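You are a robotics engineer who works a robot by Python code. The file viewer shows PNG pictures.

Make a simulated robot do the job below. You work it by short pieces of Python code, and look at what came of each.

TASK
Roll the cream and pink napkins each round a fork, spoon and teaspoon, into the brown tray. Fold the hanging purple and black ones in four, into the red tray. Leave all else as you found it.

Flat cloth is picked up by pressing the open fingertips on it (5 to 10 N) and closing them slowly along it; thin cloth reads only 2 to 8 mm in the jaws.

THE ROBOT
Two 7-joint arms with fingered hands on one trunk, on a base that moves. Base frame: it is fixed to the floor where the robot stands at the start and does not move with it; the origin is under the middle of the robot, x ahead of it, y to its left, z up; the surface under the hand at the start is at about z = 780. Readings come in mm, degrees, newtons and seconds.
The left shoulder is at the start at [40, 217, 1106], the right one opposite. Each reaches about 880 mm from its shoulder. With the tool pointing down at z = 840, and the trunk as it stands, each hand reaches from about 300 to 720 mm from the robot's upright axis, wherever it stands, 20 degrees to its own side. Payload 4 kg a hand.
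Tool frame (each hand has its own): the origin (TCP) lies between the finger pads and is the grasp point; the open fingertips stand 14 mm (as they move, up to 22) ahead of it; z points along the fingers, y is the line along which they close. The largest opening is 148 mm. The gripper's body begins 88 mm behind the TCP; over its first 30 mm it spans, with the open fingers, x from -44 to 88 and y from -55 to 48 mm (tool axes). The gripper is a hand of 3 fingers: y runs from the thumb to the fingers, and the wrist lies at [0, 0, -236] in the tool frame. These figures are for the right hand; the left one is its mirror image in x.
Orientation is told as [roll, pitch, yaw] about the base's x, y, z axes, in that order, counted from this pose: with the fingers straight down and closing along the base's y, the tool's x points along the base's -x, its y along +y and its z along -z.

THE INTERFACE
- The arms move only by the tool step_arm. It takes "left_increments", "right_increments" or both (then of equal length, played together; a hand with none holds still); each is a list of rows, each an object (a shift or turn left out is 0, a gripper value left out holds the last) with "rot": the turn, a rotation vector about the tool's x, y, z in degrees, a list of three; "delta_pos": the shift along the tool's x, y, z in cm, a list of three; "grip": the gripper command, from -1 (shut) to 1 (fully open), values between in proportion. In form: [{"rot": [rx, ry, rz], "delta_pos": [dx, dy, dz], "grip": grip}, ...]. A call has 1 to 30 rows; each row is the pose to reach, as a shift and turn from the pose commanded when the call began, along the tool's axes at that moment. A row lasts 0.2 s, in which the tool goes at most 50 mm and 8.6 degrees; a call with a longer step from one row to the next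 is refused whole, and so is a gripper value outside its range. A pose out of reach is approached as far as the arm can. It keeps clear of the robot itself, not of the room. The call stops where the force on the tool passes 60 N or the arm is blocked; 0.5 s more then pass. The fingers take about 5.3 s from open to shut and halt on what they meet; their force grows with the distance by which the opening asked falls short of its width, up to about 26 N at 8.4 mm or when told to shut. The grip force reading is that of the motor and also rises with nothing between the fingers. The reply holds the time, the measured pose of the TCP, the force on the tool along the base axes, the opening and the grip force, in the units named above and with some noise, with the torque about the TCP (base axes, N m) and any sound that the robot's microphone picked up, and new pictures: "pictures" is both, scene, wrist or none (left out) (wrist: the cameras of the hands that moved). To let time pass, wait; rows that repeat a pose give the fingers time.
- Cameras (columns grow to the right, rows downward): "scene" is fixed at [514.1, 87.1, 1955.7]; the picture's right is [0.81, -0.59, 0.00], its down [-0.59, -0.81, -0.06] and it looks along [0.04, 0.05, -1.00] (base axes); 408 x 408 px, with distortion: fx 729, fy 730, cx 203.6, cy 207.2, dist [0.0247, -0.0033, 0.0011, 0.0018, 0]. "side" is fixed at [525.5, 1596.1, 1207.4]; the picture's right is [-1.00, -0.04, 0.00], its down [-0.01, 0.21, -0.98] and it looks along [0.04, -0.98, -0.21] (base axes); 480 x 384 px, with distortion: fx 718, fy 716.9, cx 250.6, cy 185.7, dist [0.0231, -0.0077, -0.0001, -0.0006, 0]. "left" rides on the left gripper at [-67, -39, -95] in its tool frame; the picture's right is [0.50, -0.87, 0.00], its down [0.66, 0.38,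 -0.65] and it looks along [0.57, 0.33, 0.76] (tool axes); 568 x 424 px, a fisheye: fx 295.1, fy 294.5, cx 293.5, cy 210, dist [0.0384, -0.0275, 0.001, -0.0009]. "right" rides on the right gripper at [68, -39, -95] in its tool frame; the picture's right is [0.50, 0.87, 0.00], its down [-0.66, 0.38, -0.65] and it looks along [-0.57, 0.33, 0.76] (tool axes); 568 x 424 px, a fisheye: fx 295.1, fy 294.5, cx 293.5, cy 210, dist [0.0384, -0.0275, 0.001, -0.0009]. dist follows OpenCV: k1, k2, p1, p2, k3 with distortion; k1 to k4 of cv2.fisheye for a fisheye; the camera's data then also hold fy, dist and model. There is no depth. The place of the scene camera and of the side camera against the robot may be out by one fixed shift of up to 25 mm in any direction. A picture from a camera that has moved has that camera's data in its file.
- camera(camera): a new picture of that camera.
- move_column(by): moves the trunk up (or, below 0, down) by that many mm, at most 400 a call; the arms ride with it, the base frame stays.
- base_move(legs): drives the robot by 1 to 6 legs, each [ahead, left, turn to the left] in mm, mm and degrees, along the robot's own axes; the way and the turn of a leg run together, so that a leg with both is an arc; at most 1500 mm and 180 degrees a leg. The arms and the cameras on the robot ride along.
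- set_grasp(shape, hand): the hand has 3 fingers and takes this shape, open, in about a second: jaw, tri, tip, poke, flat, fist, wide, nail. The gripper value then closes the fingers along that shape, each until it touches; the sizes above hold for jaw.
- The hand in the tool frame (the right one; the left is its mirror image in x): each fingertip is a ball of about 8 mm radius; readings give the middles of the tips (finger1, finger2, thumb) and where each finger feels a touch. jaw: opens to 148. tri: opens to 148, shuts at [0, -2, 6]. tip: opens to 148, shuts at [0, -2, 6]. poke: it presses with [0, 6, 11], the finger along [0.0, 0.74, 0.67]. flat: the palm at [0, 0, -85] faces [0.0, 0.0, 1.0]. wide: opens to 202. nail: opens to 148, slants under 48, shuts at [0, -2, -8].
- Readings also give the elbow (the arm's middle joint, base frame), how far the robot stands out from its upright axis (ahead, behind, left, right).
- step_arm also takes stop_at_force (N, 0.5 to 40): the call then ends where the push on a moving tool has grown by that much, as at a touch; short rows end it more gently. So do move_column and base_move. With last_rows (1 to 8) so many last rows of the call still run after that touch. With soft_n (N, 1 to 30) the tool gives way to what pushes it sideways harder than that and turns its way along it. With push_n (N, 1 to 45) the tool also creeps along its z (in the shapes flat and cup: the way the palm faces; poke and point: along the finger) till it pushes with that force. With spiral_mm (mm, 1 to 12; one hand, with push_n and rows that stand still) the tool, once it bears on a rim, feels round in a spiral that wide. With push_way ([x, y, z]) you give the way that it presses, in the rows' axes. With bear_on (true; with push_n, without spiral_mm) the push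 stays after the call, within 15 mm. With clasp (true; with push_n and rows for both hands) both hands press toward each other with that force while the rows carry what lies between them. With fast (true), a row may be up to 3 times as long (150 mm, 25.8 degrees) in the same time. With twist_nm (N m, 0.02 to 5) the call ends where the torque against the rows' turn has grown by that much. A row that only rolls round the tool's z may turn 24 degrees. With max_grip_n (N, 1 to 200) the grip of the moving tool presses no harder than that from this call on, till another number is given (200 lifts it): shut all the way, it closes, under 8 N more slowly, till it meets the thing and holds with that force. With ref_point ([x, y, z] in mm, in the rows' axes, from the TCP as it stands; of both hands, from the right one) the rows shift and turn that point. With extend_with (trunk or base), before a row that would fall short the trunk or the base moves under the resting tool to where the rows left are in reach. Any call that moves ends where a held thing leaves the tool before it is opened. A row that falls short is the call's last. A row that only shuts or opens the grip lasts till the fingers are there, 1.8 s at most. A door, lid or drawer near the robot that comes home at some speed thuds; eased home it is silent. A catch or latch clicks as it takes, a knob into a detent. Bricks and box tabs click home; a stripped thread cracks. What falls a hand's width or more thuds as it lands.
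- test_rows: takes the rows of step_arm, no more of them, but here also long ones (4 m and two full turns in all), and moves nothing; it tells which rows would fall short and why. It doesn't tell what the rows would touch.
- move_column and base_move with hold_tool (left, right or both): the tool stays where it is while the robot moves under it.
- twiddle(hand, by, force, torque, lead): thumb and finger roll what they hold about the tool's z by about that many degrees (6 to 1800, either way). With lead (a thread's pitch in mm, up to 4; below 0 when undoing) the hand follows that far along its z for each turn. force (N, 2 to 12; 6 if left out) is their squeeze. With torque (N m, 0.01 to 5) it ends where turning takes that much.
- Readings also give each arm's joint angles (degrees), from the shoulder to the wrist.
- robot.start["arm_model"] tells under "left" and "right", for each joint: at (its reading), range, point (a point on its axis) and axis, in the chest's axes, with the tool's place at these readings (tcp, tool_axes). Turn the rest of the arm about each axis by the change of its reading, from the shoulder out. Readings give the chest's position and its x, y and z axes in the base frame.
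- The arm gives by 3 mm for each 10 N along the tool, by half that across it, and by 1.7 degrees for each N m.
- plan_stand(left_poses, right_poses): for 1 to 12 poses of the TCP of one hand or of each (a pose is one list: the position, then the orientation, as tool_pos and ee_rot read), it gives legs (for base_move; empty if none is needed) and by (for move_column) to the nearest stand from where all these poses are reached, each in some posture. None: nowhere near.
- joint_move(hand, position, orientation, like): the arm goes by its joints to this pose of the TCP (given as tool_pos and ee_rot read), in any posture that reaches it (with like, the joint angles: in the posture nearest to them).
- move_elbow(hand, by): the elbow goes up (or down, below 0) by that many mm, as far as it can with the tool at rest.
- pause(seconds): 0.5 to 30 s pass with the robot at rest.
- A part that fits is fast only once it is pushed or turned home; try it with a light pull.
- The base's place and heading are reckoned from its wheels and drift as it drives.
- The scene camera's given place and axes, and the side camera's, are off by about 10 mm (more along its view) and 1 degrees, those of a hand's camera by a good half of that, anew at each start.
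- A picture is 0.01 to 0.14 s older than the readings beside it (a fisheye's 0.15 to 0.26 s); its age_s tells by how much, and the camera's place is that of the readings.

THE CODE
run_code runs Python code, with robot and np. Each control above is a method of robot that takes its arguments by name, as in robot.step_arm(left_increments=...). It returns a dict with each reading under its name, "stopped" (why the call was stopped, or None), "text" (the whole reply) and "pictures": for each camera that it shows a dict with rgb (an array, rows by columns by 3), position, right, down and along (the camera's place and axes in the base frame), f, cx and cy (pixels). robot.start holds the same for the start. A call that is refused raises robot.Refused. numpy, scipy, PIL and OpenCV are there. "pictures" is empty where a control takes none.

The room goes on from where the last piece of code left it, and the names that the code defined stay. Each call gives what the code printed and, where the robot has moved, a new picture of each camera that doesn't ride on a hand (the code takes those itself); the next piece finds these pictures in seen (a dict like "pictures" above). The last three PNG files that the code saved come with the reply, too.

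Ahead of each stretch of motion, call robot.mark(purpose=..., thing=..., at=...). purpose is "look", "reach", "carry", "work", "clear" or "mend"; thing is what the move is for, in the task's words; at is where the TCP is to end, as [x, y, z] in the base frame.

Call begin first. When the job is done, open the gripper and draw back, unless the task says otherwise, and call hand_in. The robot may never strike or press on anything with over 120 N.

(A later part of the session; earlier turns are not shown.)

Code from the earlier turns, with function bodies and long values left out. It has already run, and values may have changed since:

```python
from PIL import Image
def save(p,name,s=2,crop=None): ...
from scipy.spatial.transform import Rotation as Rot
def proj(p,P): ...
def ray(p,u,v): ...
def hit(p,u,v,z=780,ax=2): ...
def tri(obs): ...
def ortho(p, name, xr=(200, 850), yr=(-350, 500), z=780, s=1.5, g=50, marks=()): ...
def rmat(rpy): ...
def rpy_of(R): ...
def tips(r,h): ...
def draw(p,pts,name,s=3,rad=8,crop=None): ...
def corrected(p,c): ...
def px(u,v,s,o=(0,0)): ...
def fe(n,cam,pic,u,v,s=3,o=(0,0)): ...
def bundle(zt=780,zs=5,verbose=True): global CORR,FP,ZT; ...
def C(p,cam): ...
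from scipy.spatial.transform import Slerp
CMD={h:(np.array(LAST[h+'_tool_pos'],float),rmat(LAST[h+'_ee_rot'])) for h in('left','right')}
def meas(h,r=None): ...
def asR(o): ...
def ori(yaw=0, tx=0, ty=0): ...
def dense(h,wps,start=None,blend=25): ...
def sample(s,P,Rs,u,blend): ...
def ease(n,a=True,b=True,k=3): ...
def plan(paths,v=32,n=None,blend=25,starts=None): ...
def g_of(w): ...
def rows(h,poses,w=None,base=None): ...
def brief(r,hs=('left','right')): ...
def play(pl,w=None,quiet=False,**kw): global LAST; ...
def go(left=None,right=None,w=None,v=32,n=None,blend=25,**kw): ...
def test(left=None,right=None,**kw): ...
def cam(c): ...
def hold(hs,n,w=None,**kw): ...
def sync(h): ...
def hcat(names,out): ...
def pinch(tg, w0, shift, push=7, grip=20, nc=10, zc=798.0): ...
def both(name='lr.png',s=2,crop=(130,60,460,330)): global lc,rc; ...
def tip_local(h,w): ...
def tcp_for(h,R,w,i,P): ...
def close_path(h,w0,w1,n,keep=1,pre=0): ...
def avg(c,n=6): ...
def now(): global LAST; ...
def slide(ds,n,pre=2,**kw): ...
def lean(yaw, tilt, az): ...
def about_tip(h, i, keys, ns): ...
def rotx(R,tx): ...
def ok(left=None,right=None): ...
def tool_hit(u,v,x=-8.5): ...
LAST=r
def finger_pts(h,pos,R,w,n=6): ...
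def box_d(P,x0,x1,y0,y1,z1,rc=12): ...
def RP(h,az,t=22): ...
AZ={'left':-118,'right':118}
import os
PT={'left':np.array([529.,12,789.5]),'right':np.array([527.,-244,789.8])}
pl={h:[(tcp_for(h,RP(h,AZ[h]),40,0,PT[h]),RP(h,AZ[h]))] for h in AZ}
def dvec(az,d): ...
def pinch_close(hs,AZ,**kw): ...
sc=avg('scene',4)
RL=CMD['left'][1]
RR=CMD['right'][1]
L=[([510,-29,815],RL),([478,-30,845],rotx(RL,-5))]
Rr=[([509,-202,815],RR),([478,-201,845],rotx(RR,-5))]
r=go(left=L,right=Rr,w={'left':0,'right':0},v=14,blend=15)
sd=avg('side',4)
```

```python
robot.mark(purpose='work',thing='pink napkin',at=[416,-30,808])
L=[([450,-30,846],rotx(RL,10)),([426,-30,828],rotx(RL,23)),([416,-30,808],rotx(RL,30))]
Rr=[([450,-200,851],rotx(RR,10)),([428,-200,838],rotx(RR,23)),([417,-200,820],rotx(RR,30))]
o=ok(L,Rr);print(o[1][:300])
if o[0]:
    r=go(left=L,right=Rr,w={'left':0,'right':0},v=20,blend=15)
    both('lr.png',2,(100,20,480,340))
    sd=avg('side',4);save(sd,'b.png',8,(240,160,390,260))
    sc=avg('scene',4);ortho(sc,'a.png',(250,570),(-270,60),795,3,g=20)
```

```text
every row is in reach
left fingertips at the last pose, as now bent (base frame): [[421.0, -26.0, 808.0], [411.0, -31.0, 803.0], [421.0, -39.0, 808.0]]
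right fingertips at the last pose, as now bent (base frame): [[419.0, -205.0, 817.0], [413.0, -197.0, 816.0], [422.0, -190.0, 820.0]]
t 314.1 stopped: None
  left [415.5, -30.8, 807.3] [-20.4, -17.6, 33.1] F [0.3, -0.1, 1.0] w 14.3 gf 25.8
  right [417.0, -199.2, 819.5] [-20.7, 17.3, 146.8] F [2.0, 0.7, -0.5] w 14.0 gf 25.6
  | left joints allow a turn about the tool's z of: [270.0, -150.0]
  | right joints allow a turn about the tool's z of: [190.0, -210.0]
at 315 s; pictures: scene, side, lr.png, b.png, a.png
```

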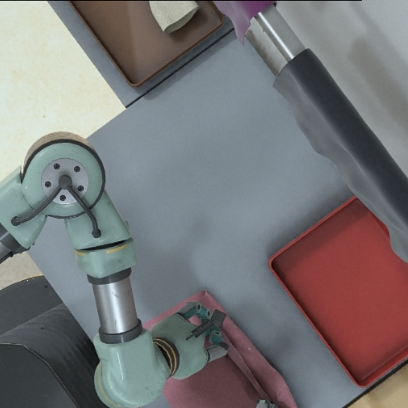

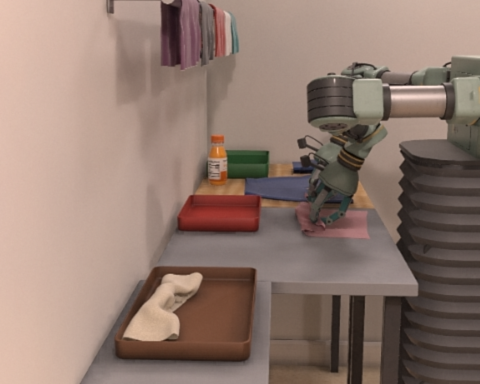

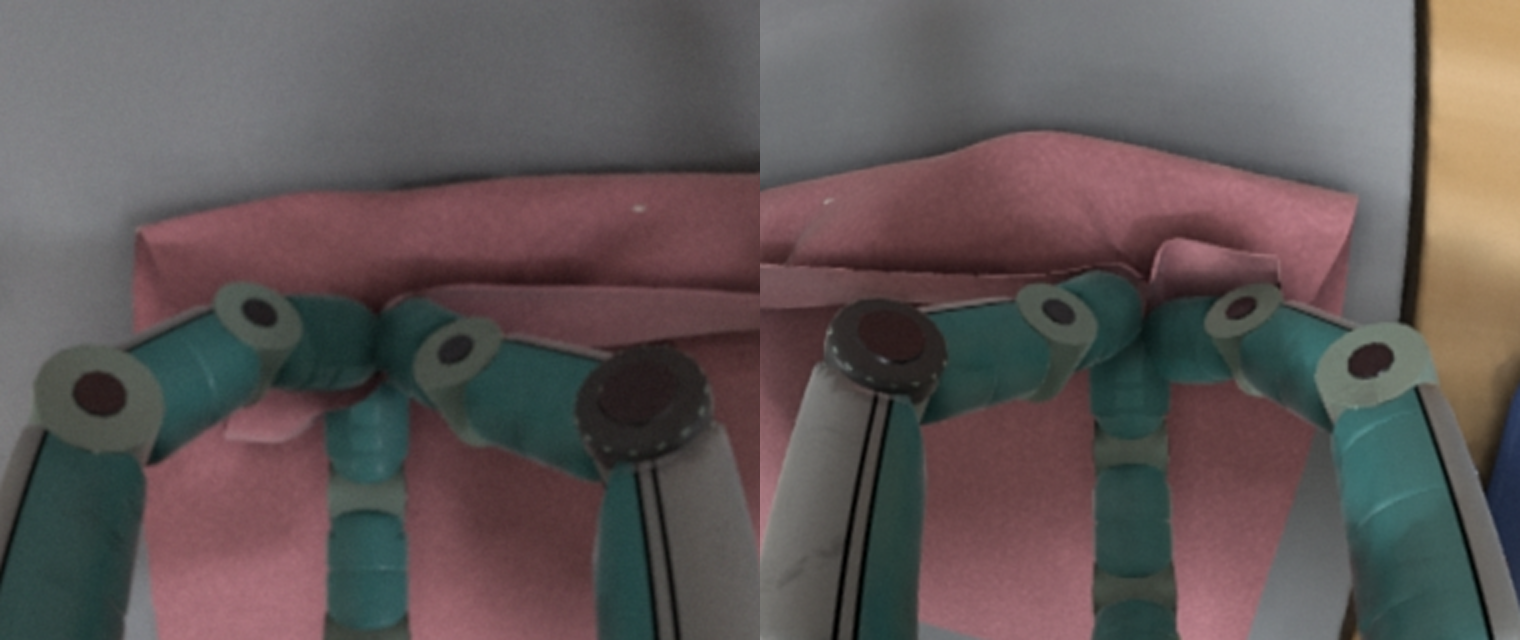

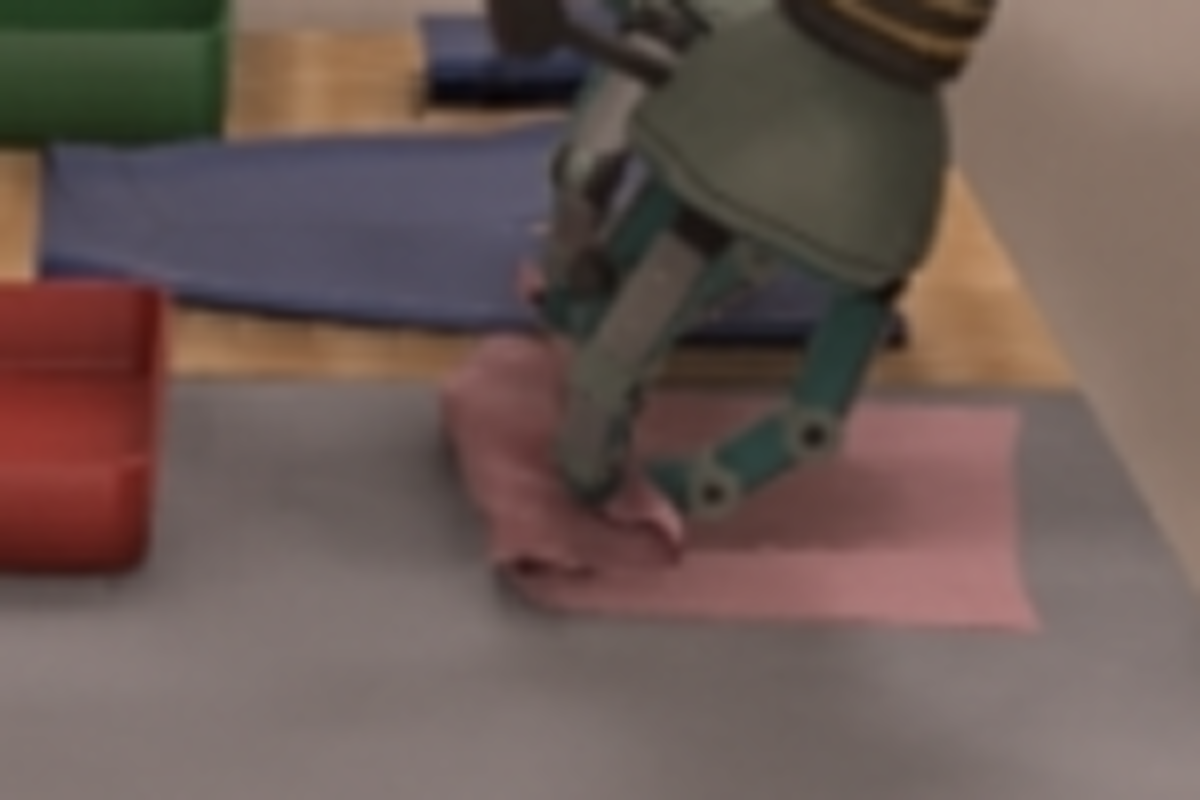

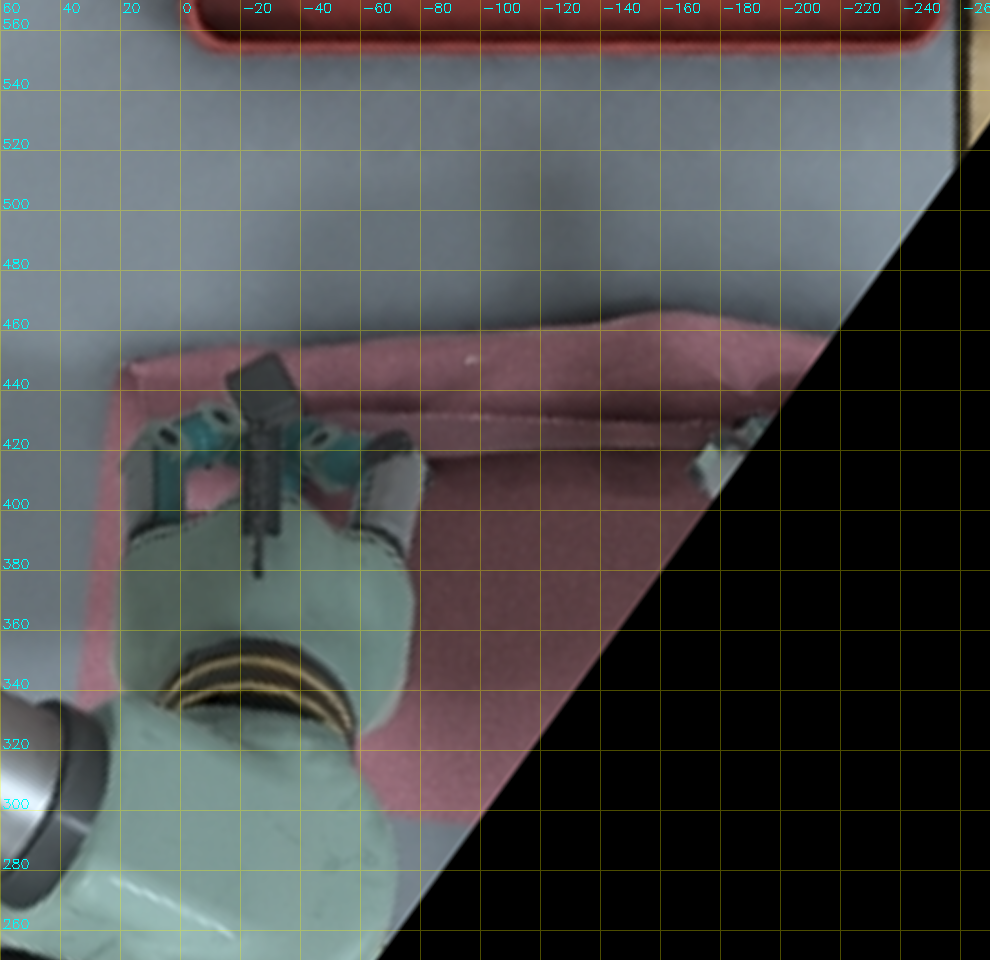

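```python
robot.mark(purpose='clear',thing='pink napkin',at=[385,-12,828])
RL2=CMD['left'][1];RR2=CMD['right'][1]
pl={'left':[(np.array(p,float),RL2) for p in ([417,-30,808],[417,-28,809],[415,-25,810],[411,-22,812],[403,-18,816],[393,-14,823],[385,-12,830])],
    'right':[(np.array(p,float),RR2) for p in ([418,-200,819],[417,-202,818],[415,-205,818],[411,-208,818],[403,-212,820],[393,-216,825],[385,-218,832])]}
W=[10,18,26,28,30,32,34]
r=play(pl,{'left':W,'right':W})
both('lr.png',2,(100,20,480,340))
sd=avg('side',4);save(sd,'b.png',8,(240,160,390,260))
sc=avg('scene',4);ortho(sc,'a.png',(250,570),(-270,60),795,3,g=20)
```

```text
SHORT left [ 8.  -2.1 -8.2]
SHORT right [ 15.5   5.9 -11.5]
t 316.5 stopped: None
  left [393.0, -14.1, 821.8] [-20.4, -17.7, 33.1] F [1.1, 0.3, 0.6] w 33.0 gf 0.0
  right [400.5, -212.1, 820.5] [-20.6, 17.3, 146.9] F [2.1, 0.9, -0.9] w 31.7 gf 0.1
  | right hand out of reach, approached as far as the arm can: row 6 (row 6: joint 4 at its end (1 is at the shoulder); short by 9.0 mm and 0.0 degrees)
  | left joints allow a turn about the tool's z of: [270.0, -140.0]
  | right joints allow a turn about the tool's z of: [190.0, -210.0]
at 317 s; pictures: scene, side, lr.png, b.png, a.png
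```

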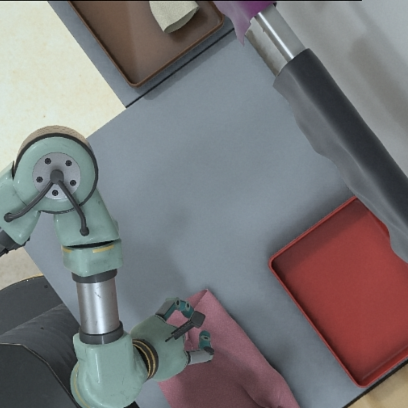

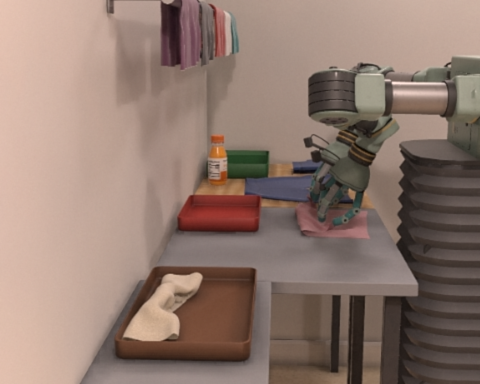

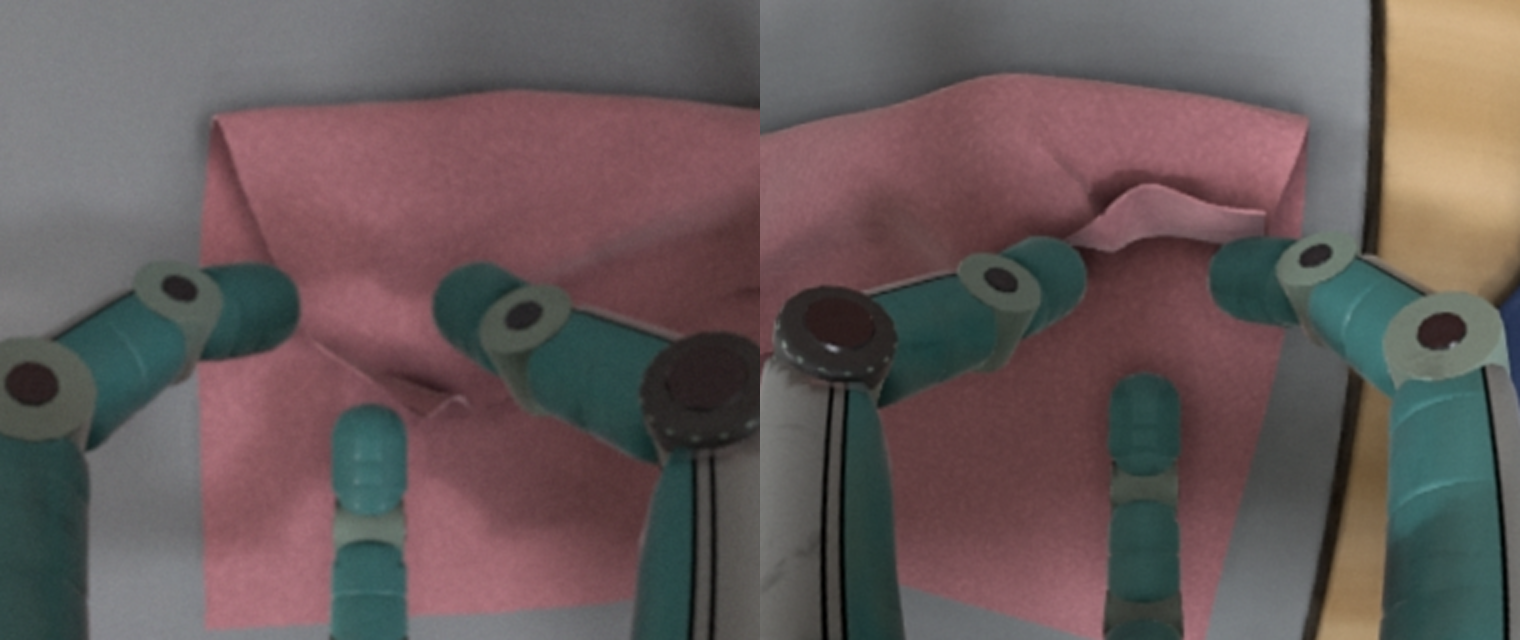

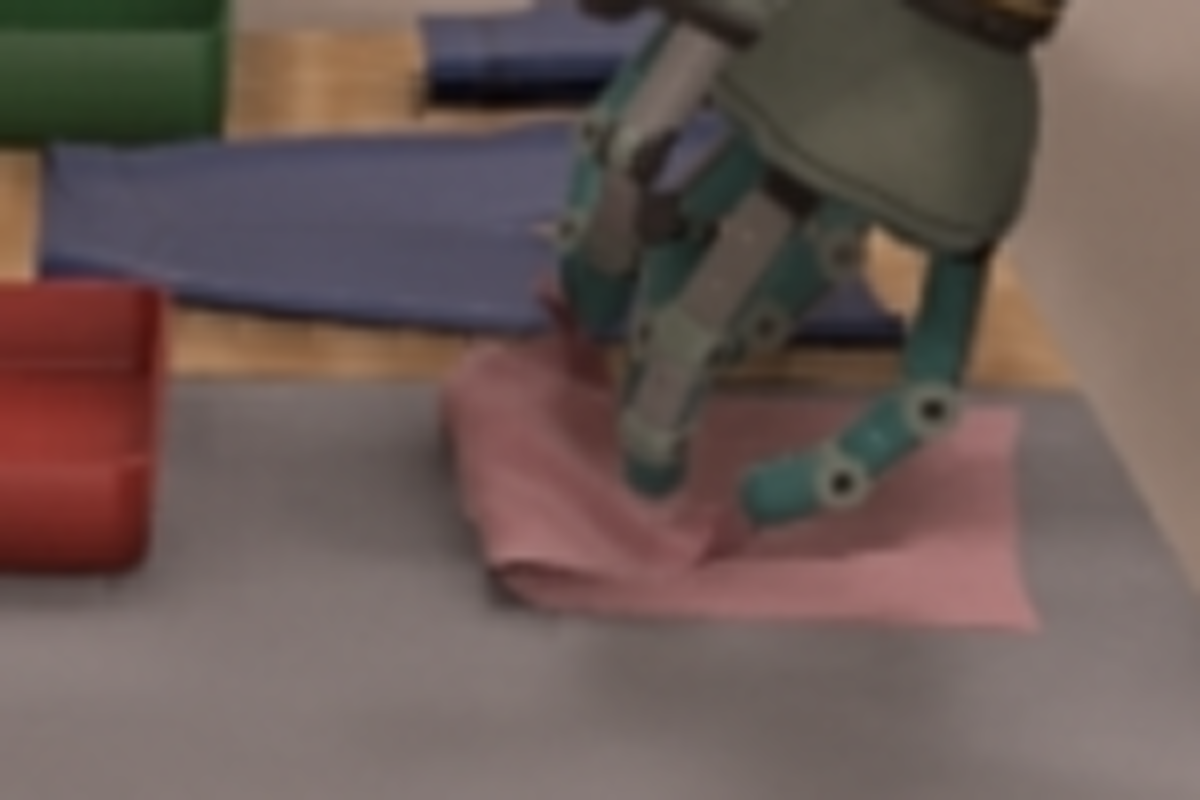

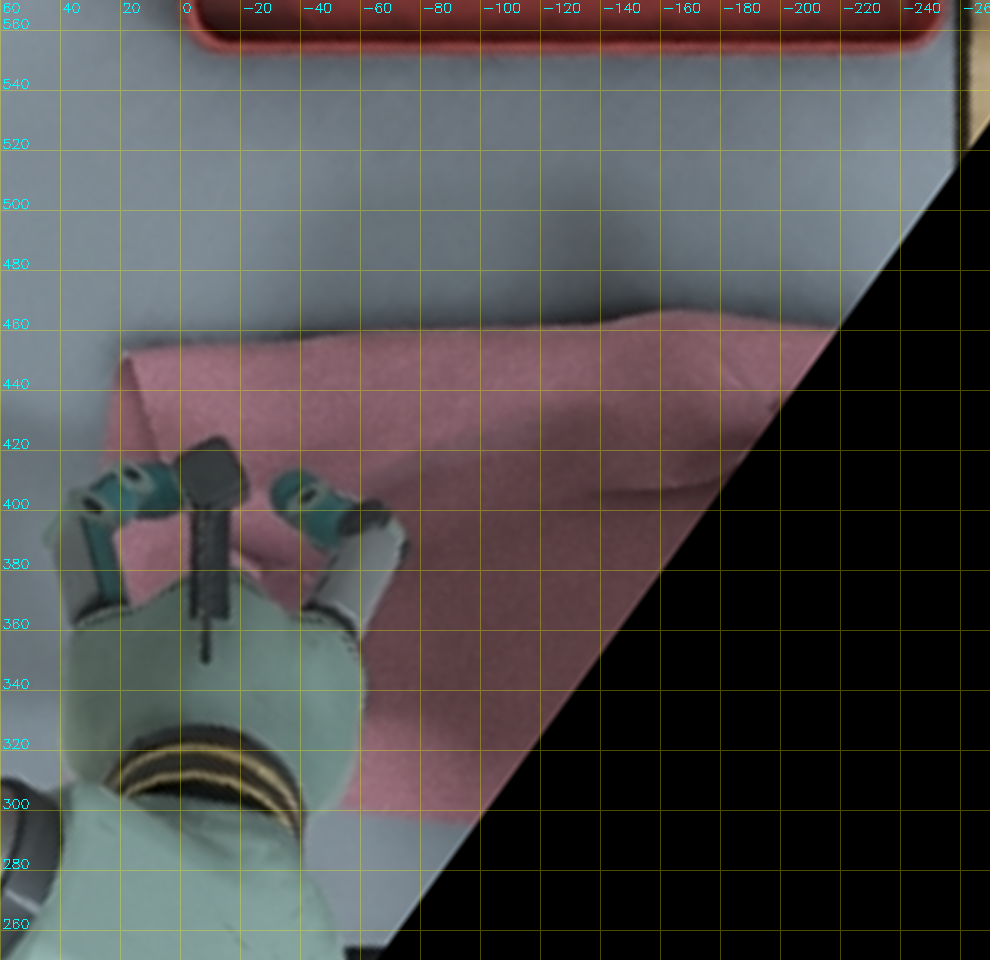

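```python
lc=cam('left');rc=cam('right')
ortho(lc,'a.png',(250,480),(-120,70),783,4,g=10)
ortho(rc,'b.png',(250,480),(-280,-90),783,4,g=10)
print(LAST['chest position'] if 'chest position' in LAST else [k for k in LAST if 'chest' in k])
```

```text
[4.4, -1.4, 1103.3]
at 317 s; pictures: a.png, b.png
```

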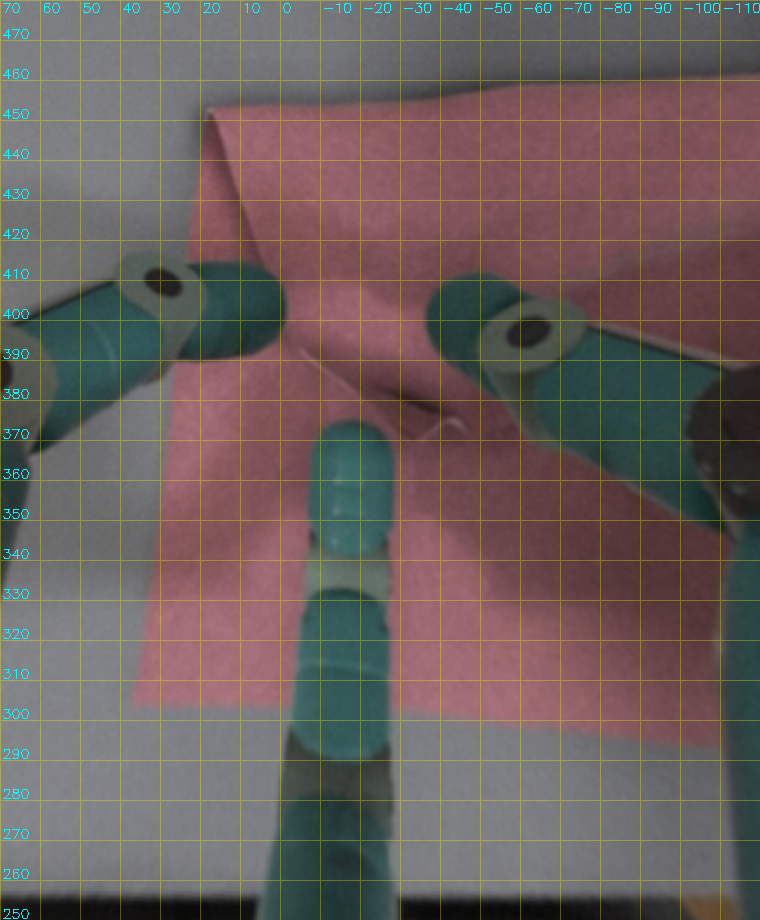

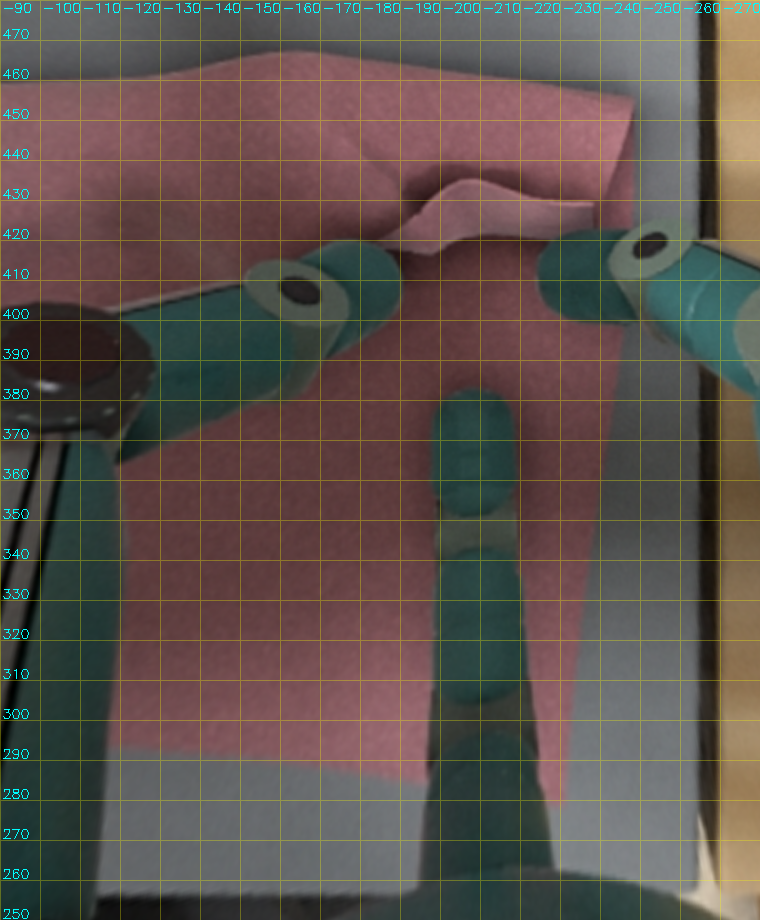

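```python
for az in (90,100,110):
    AZ={'left':-95,'right':az}
    PT={'left':np.array([309.5,31,789.5]),'right':np.array([286.,-225,789.5])}
    D={'left':np.array(dvec(-93,32)),'right':np.array(dvec(84,32))}
    seq={}
    for h in AZ:
        R=RP(h,AZ[h]);R9=RP(h,AZ[h],9)
        p=tcp_for(h,R,40,0,PT[h]);q=tcp_for(h,R9,0,0,PT[h]+D[h]+[0,0,3])
        seq[h]=[(p+[0,0,14],R),(p,R),(p+D[h],R),(q,R9),(q+[10,0,40],rotx(R9,-8))]
    print(az,ok(seq['left'],seq['right'])[1][:400])
```

```text
90 right hand would fall short: row 1, 3, 4 (row 1: joint 4 at its end (1 is at the shoulder); short by 98.0 mm and 37.0 degrees; another posture of the arm reaches the last pose; with extend_with the robot looks for a place from which the rows are in reach)
left fingertips at the last pose, as now bent (base frame): [[318.0, 15.0, 830.0], [295.0, -19.0, 839.0], [336.0, -22.0, 833.0]]
right fingertip
100 right hand would fall short: row 4 (row 4: joint 4 at its end (1 is at the shoulder); short by 8.0 mm and 7.0 degrees; another posture of the arm reaches the last pose; with extend_with the robot looks for a place from which the rows are in reach)
left fingertips at the last pose, as now bent (base frame): [[318.0, 15.0, 830.0], [295.0, -19.0, 839.0], [336.0, -22.0, 833.0]]
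right fingertips at the
110 every row is in reach
left fingertips at the last pose, as now bent (base frame): [[318.0, 15.0, 830.0], [295.0, -19.0, 839.0], [336.0, -22.0, 833.0]]
right fingertips at the last pose, as now bent (base frame): [[304.0, -208.0, 828.0], [273.0, -182.0, 838.0], [312.0, -168.0, 833.0]]
at 317 s; pictures: scene, side
```

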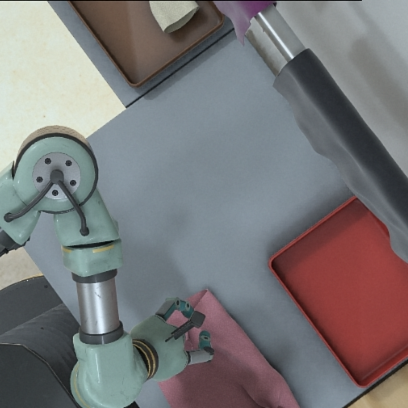

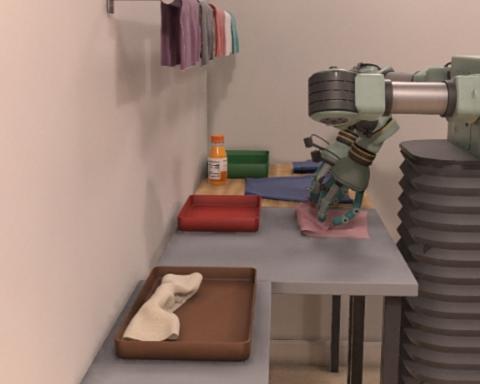

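```python
def resync(r):
    global LAST
    LAST=r
    for h in('left','right'): CMD[h]=meas(h)
robot.mark(purpose='clear',thing='pink napkin',at=[400,-212,900])
r=robot.move_column(by=80);resync(r);brief(r)
AZ={'left':-90,'right':86}
PT={'left':np.array([310,31,789.5]),'right':np.array([286.5,-225,789.5])}
D={'left':np.array(dvec(-90,32)),'right':np.array(dvec(82,32))}
seq={};pl={}
for h in AZ:
    R=RP(h,AZ[h]);R9=RP(h,AZ[h],9)
    p=tcp_for(h,R,40,0,PT[h]);q=tcp_for(h,R9,0,0,PT[h]+D[h]+[0,0,3])
    Rm_=Slerp([0,1],Rot.from_matrix([CMD[h][1],R]))(0.7).as_matrix()
    pl[h]=[(CMD[h][0]*0.45+(p+[0,0,14])*0.55+[0,0,-8],Rm_),(p+[0,0,14],R)]
    seq[h]=pl[h]+[(p,R),(p+D[h],R),(q,R9),(q+[10,0,40],rotx(R9,-8))]
o=ok(seq['left'],seq['right']);print(o[1][:300])
if o[0]:
    robot.mark(purpose='reach',thing='pink napkin',at=[float(v) for v in pl['left'][-1][0].round(0)])
    r=go(left=pl['left'],right=pl['right'],w={'left':40,'right':40},v=30)
    both('lr.png',2,(100,20,480,340))
    ortho(lc,'a.png',(260,370),(-40,70),783,5,g=10,marks=[PT['left']])
    ortho(rc,'b.png',(240,350),(-265,-155),783,5,g=10,marks=[PT['right']])
    Image.fromarray(np.hstack([np.array(Image.open('a.png')),np.array(Image.open('b.png'))])).save('c.png');os.remove('a.png');os.remove('b.png')
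    print(tips(r,'left').round(1),tips(r,'right').round(1))
```

```text
t 318.1 stopped: None
  left [392.5, -14.3, 900.4] [-20.3, -17.7, 33.1] F [0.9, 0.2, 0.7] w 33.0 gf 0.1
  right [400.4, -212.4, 898.4] [-20.6, 17.2, 146.8] F [1.8, 0.9, -1.0] w 31.7 gf 0.1
every row is in reach
left fingertips at the last pose, as now bent (base frame): [[319.0, 15.0, 831.0], [299.0, -21.0, 839.0], [341.0, -21.0, 834.0]]
right fingertips at the last pose, as now bent (base frame): [[299.0, -209.0, 831.0], [282.0, -172.0, 839.0], [323.0, -175.0, 833.0]]
t 320.8 stopped: None
  left [310.7, 7.7, 820.1] [-11.7, 19.0, 58.2] F [0.8, 0.1, 0.5] w 40.8 gf 0.0
  right [288.6, -201.6, 820.4] [-11.6, -19.0, 118.0] F [1.7, 0.2, -0.4] w 39.3 gf 0.0
  | left joints allow a turn about the tool's z of: [290.0, -150.0]
  | right joints allow a turn about the tool's z of: [150.0, -230.0]
[[310.7  31.7 804.4]
 [287.   -7.3 819.6]
 [334.9  -8.3 819.7]] [[ 286.7 -224.4  805. ]
 [ 266.4 -184.3  820.2]
 [ 313.7 -188.5  819.6]]
at 321 s; pictures: scene, side, lr.png, c.png
```

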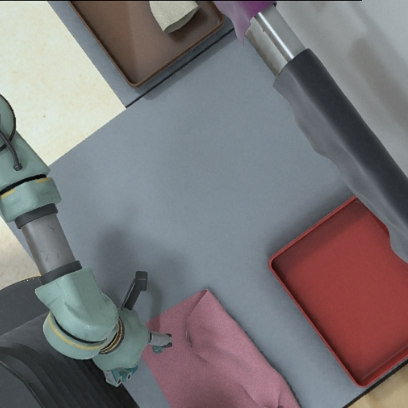

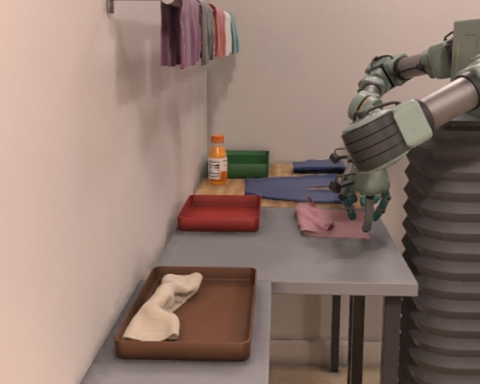

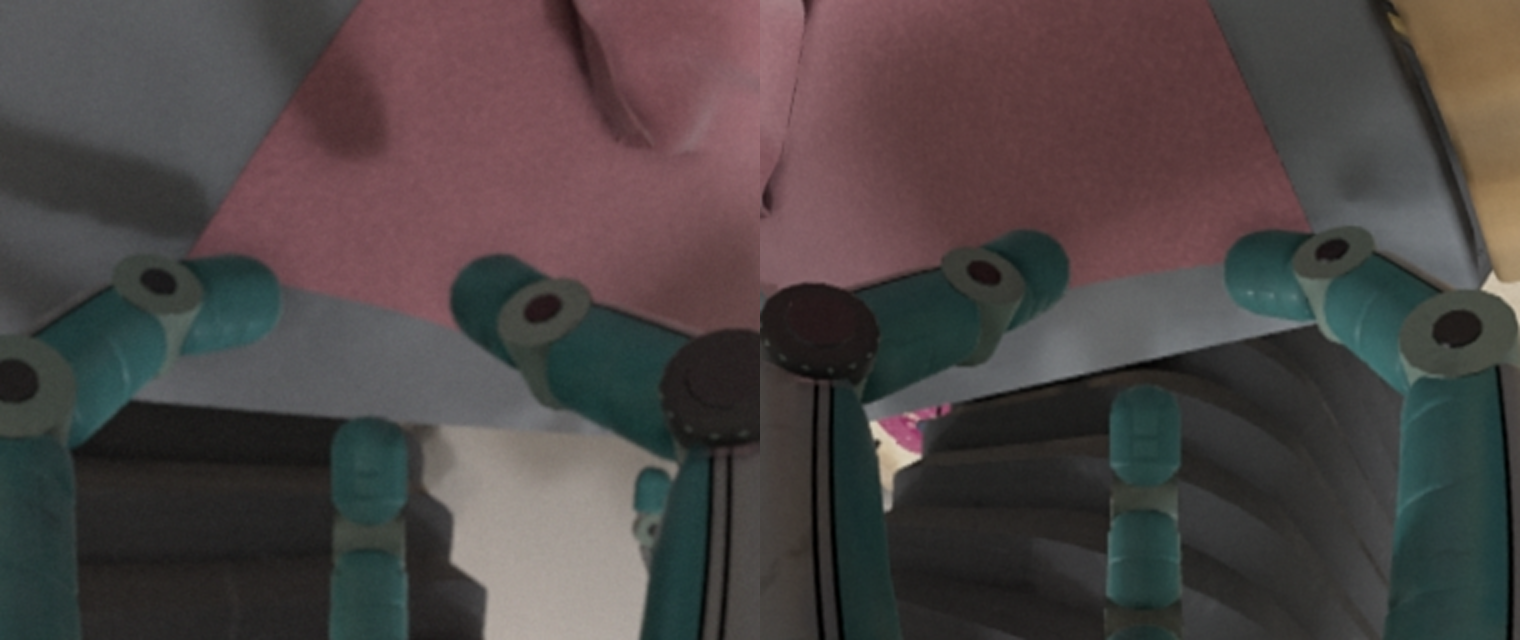

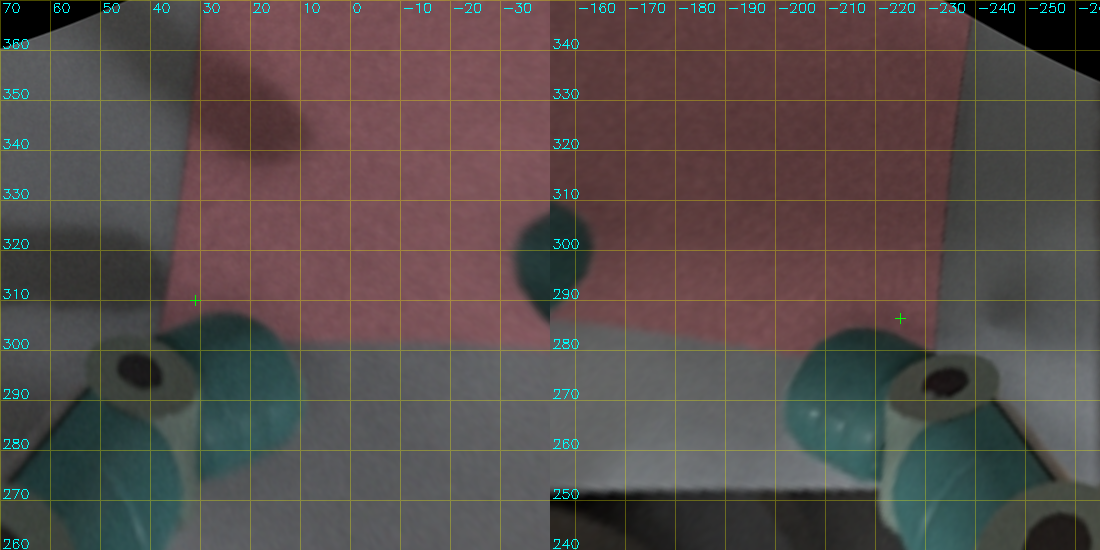

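```python
PT={'left':np.array([308.5,31,788.8]),'right':np.array([284,-226,788.5])}
pl={h:[(tcp_for(h,RP(h,AZ[h]),40,0,PT[h]),RP(h,AZ[h]))] for h in AZ}
robot.mark(purpose='work',thing='pink napkin',at=[309,-25,805])
r=go(left=pl['left'],right=pl['right'],w={'left':40,'right':40},n=3,quiet=True)
r=slide({'left':dvec(-88,31),'right':dvec(81,31)},10,pre=3,push_n=5,w={'left':40,'right':40})
both('lr.png',2,(100,20,480,340))
sd=avg('side',4);save(sd,'b.png',8,(280,170,400,260))
print(tips(r,'left').round(1),tips(r,'right').round(1))
```

```text
t 325.4 stopped: None
  left [310.3, -23.4, 805.7] [-11.7, 18.9, 58.1] F [0.3, 0.8, 0.5] w 40.0 gf 0.2
  right [290.9, -171.7, 805.4] [-11.6, -18.9, 118.1] F [1.2, -0.8, 1.0] w 39.3 gf 0.1
  | left joints allow a turn about the tool's z of: [300.0, -150.0]
  | right joints allow a turn about the tool's z of: [180.0, -240.0]
[[ 3.105e+02  3.000e-01  7.884e+02]
 [ 2.865e+02 -3.830e+01  8.052e+02]
 [ 3.345e+02 -3.950e+01  8.053e+02]] [[ 289.7 -195.4  788.7]
 [ 268.7 -154.5  805.1]
 [ 316.  -158.6  804.6]]
at 325 s; pictures: scene, side, lr.png, b.png
```

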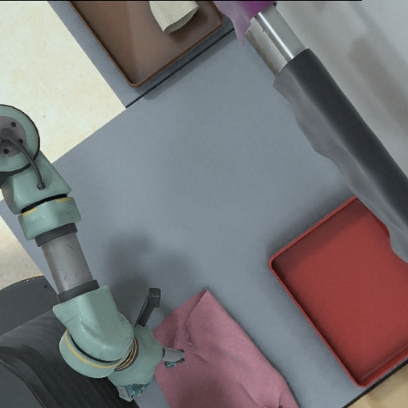

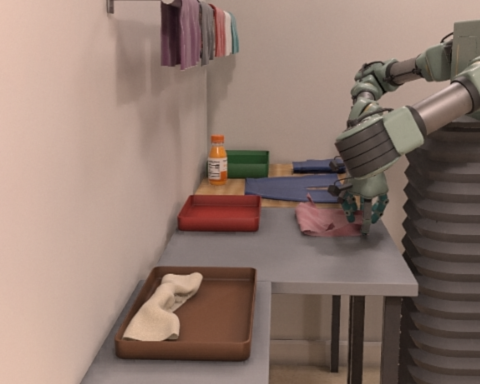

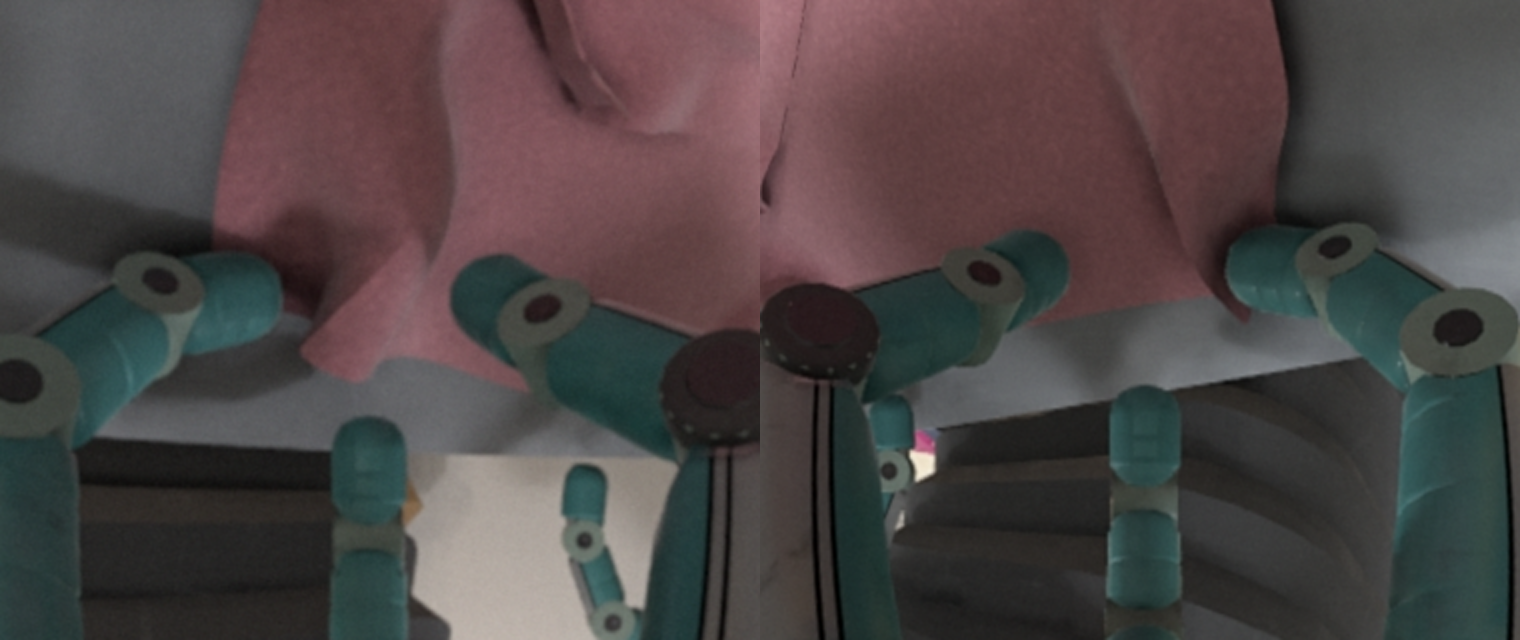

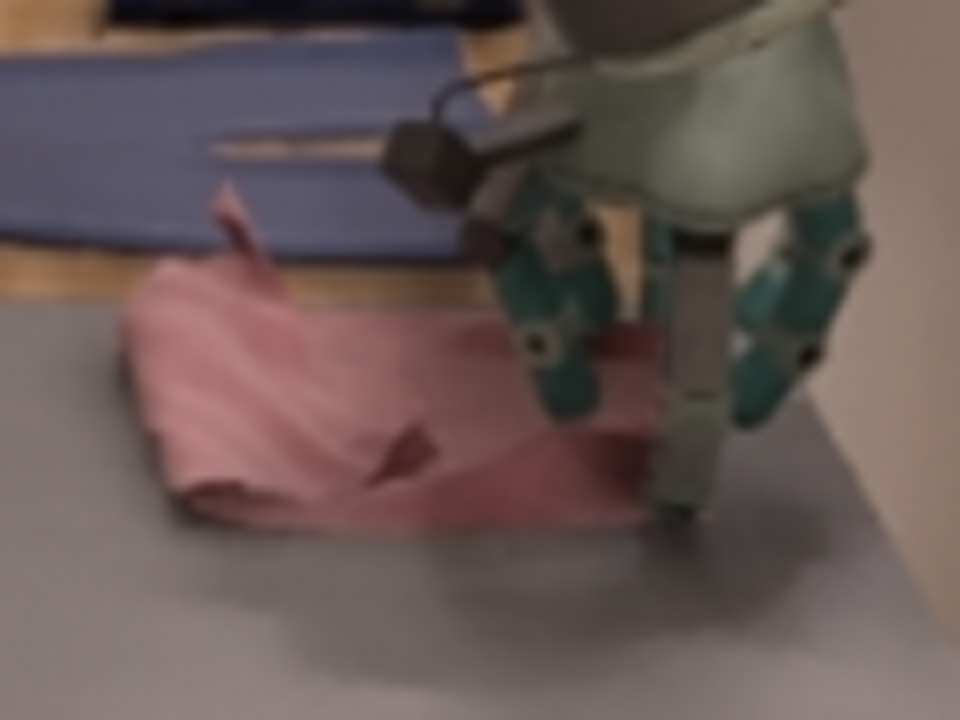

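```python
robot.mark(purpose='reach',thing='pink napkin',at=[310,-8,798])
r=pinch_close(['left','right'],AZ)
both('lr.png',2,(100,20,480,340))
print(r['left_fingertips'],r['right_fingertips'])
sc=avg('scene',4);ortho(sc,'a.png',(250,570),(-270,60),790,3,g=20)
```

```text
t 328.8 stopped: None
  left [310.1, -6.7, 798.4] [-4.6, 7.9, 59.8] F [0.6, -0.6, 1.0] w 16.4 gf 26.3
  right [290.5, -188.8, 797.7] [-4.5, -7.8, 116.1] F [0.8, 0.6, -0.1] w 0.0 gf 21.3
  | left joints allow a turn about the tool's z of: [280.0, -140.0]
  | right joints allow a turn about the tool's z of: [160.0, -240.0]
[[-6.5, 3.5, 1.1], [4.4, 2.4, -0.9], [0.4, -11.5, 2.2]] [[4.7, 2.7, 6.2], [-5.0, 3.4, 6.1], [-0.7, -5.4, 4.4]]
at 329 s; pictures: scene, side, lr.png, a.png
```

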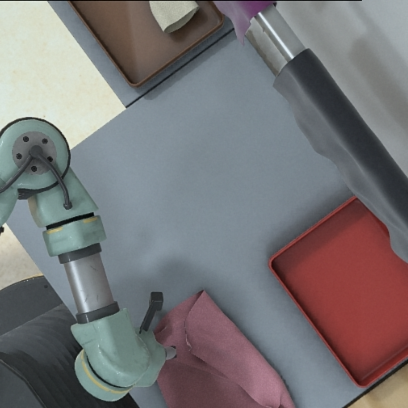

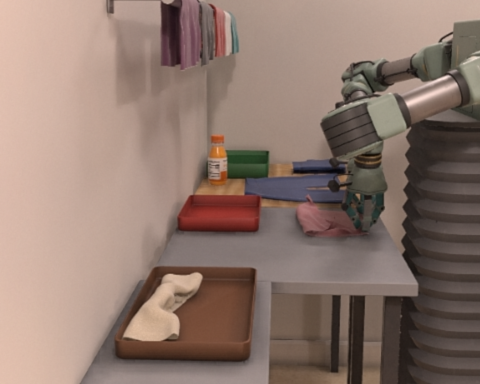

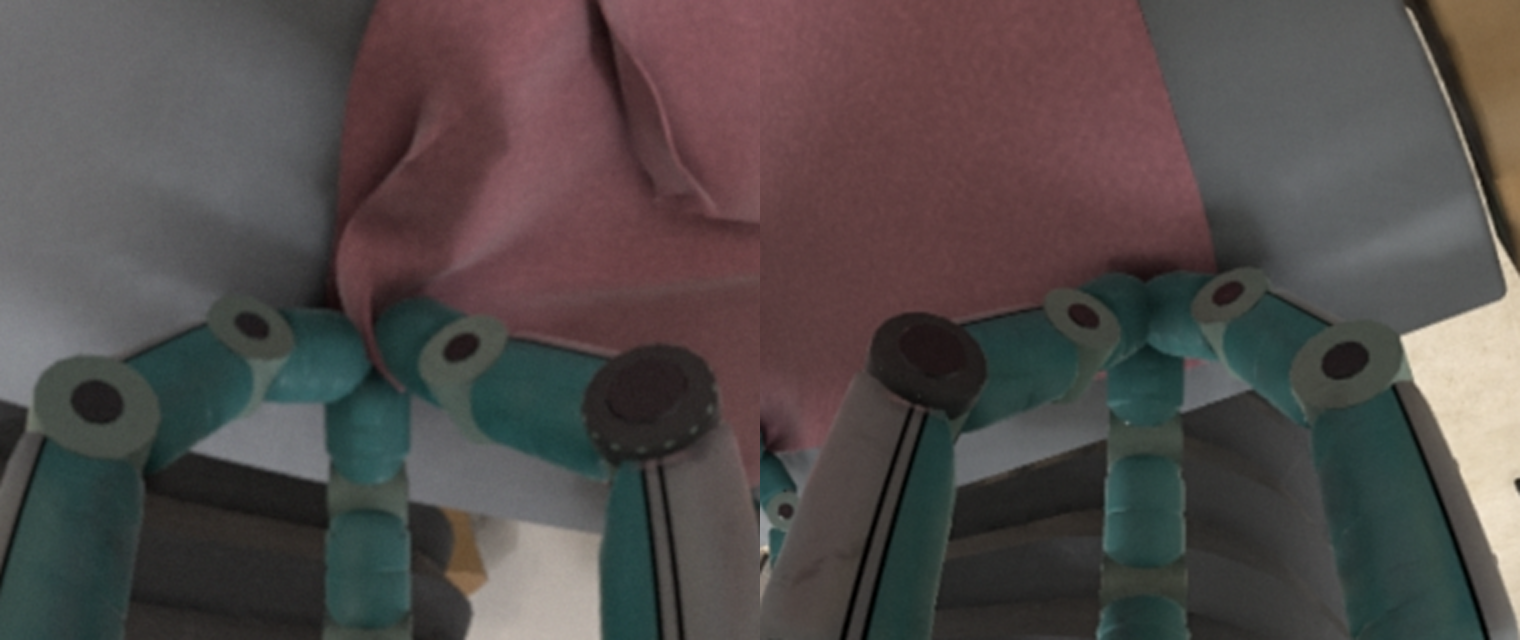

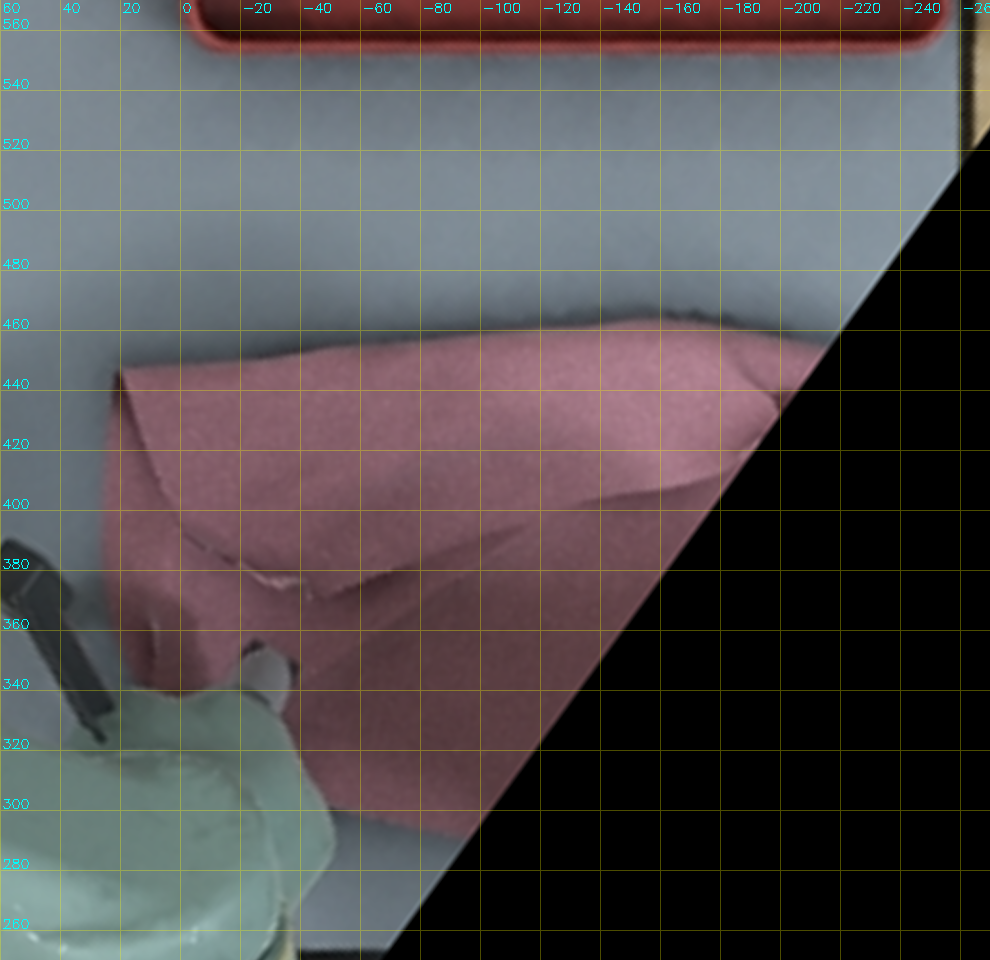

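```python
ortho(rc,'b.png',(240,350),(-255,-145),783,5,g=10)
AZ['right']=80
R=RP('right',AZ['right'])
p=tcp_for('right',R,40,0,[279,-199,803])
o=ok(right=[(p,R),(p+[0,0,-14],R),(tcp_for('right',RP('right',80,9),0,0,[285,-168,792]),RP('right',80,9))]);print(o[1][:200])
robot.mark(purpose='mend',thing='pink napkin',at=[float(v) for v in p.round(0)])
r=go(right=[(CMD['right'][0]+[0,0,8],CMD['right'][1]),(p,R)],w={'right':[6,14,22,30,38,40,40]},n=7,blend=6)
rc=cam('right');save(rc,'c.png',2)
ortho(rc,'a.png',(240,350),(-255,-145),783,5,g=10,marks=tips(r,'right'))
```

```text
every row is in reach
right fingertips at the last pose, as now bent (base frame): [[285.0, -166.0, 791.0], [282.0, -157.0, 792.0], [291.0, -159.0, 793.0]]
t 330.6 stopped: None
  right [283.4, -176.3, 817.7] [-11.4, -18.8, 111.7] F [1.5, -0.2, -1.1] w 39.8 gf 0.0
  | right joints allow a turn about the tool's z of: [170.0, -250.0]
at 331 s; pictures: scene, side, b.png, c.png, a.png
```

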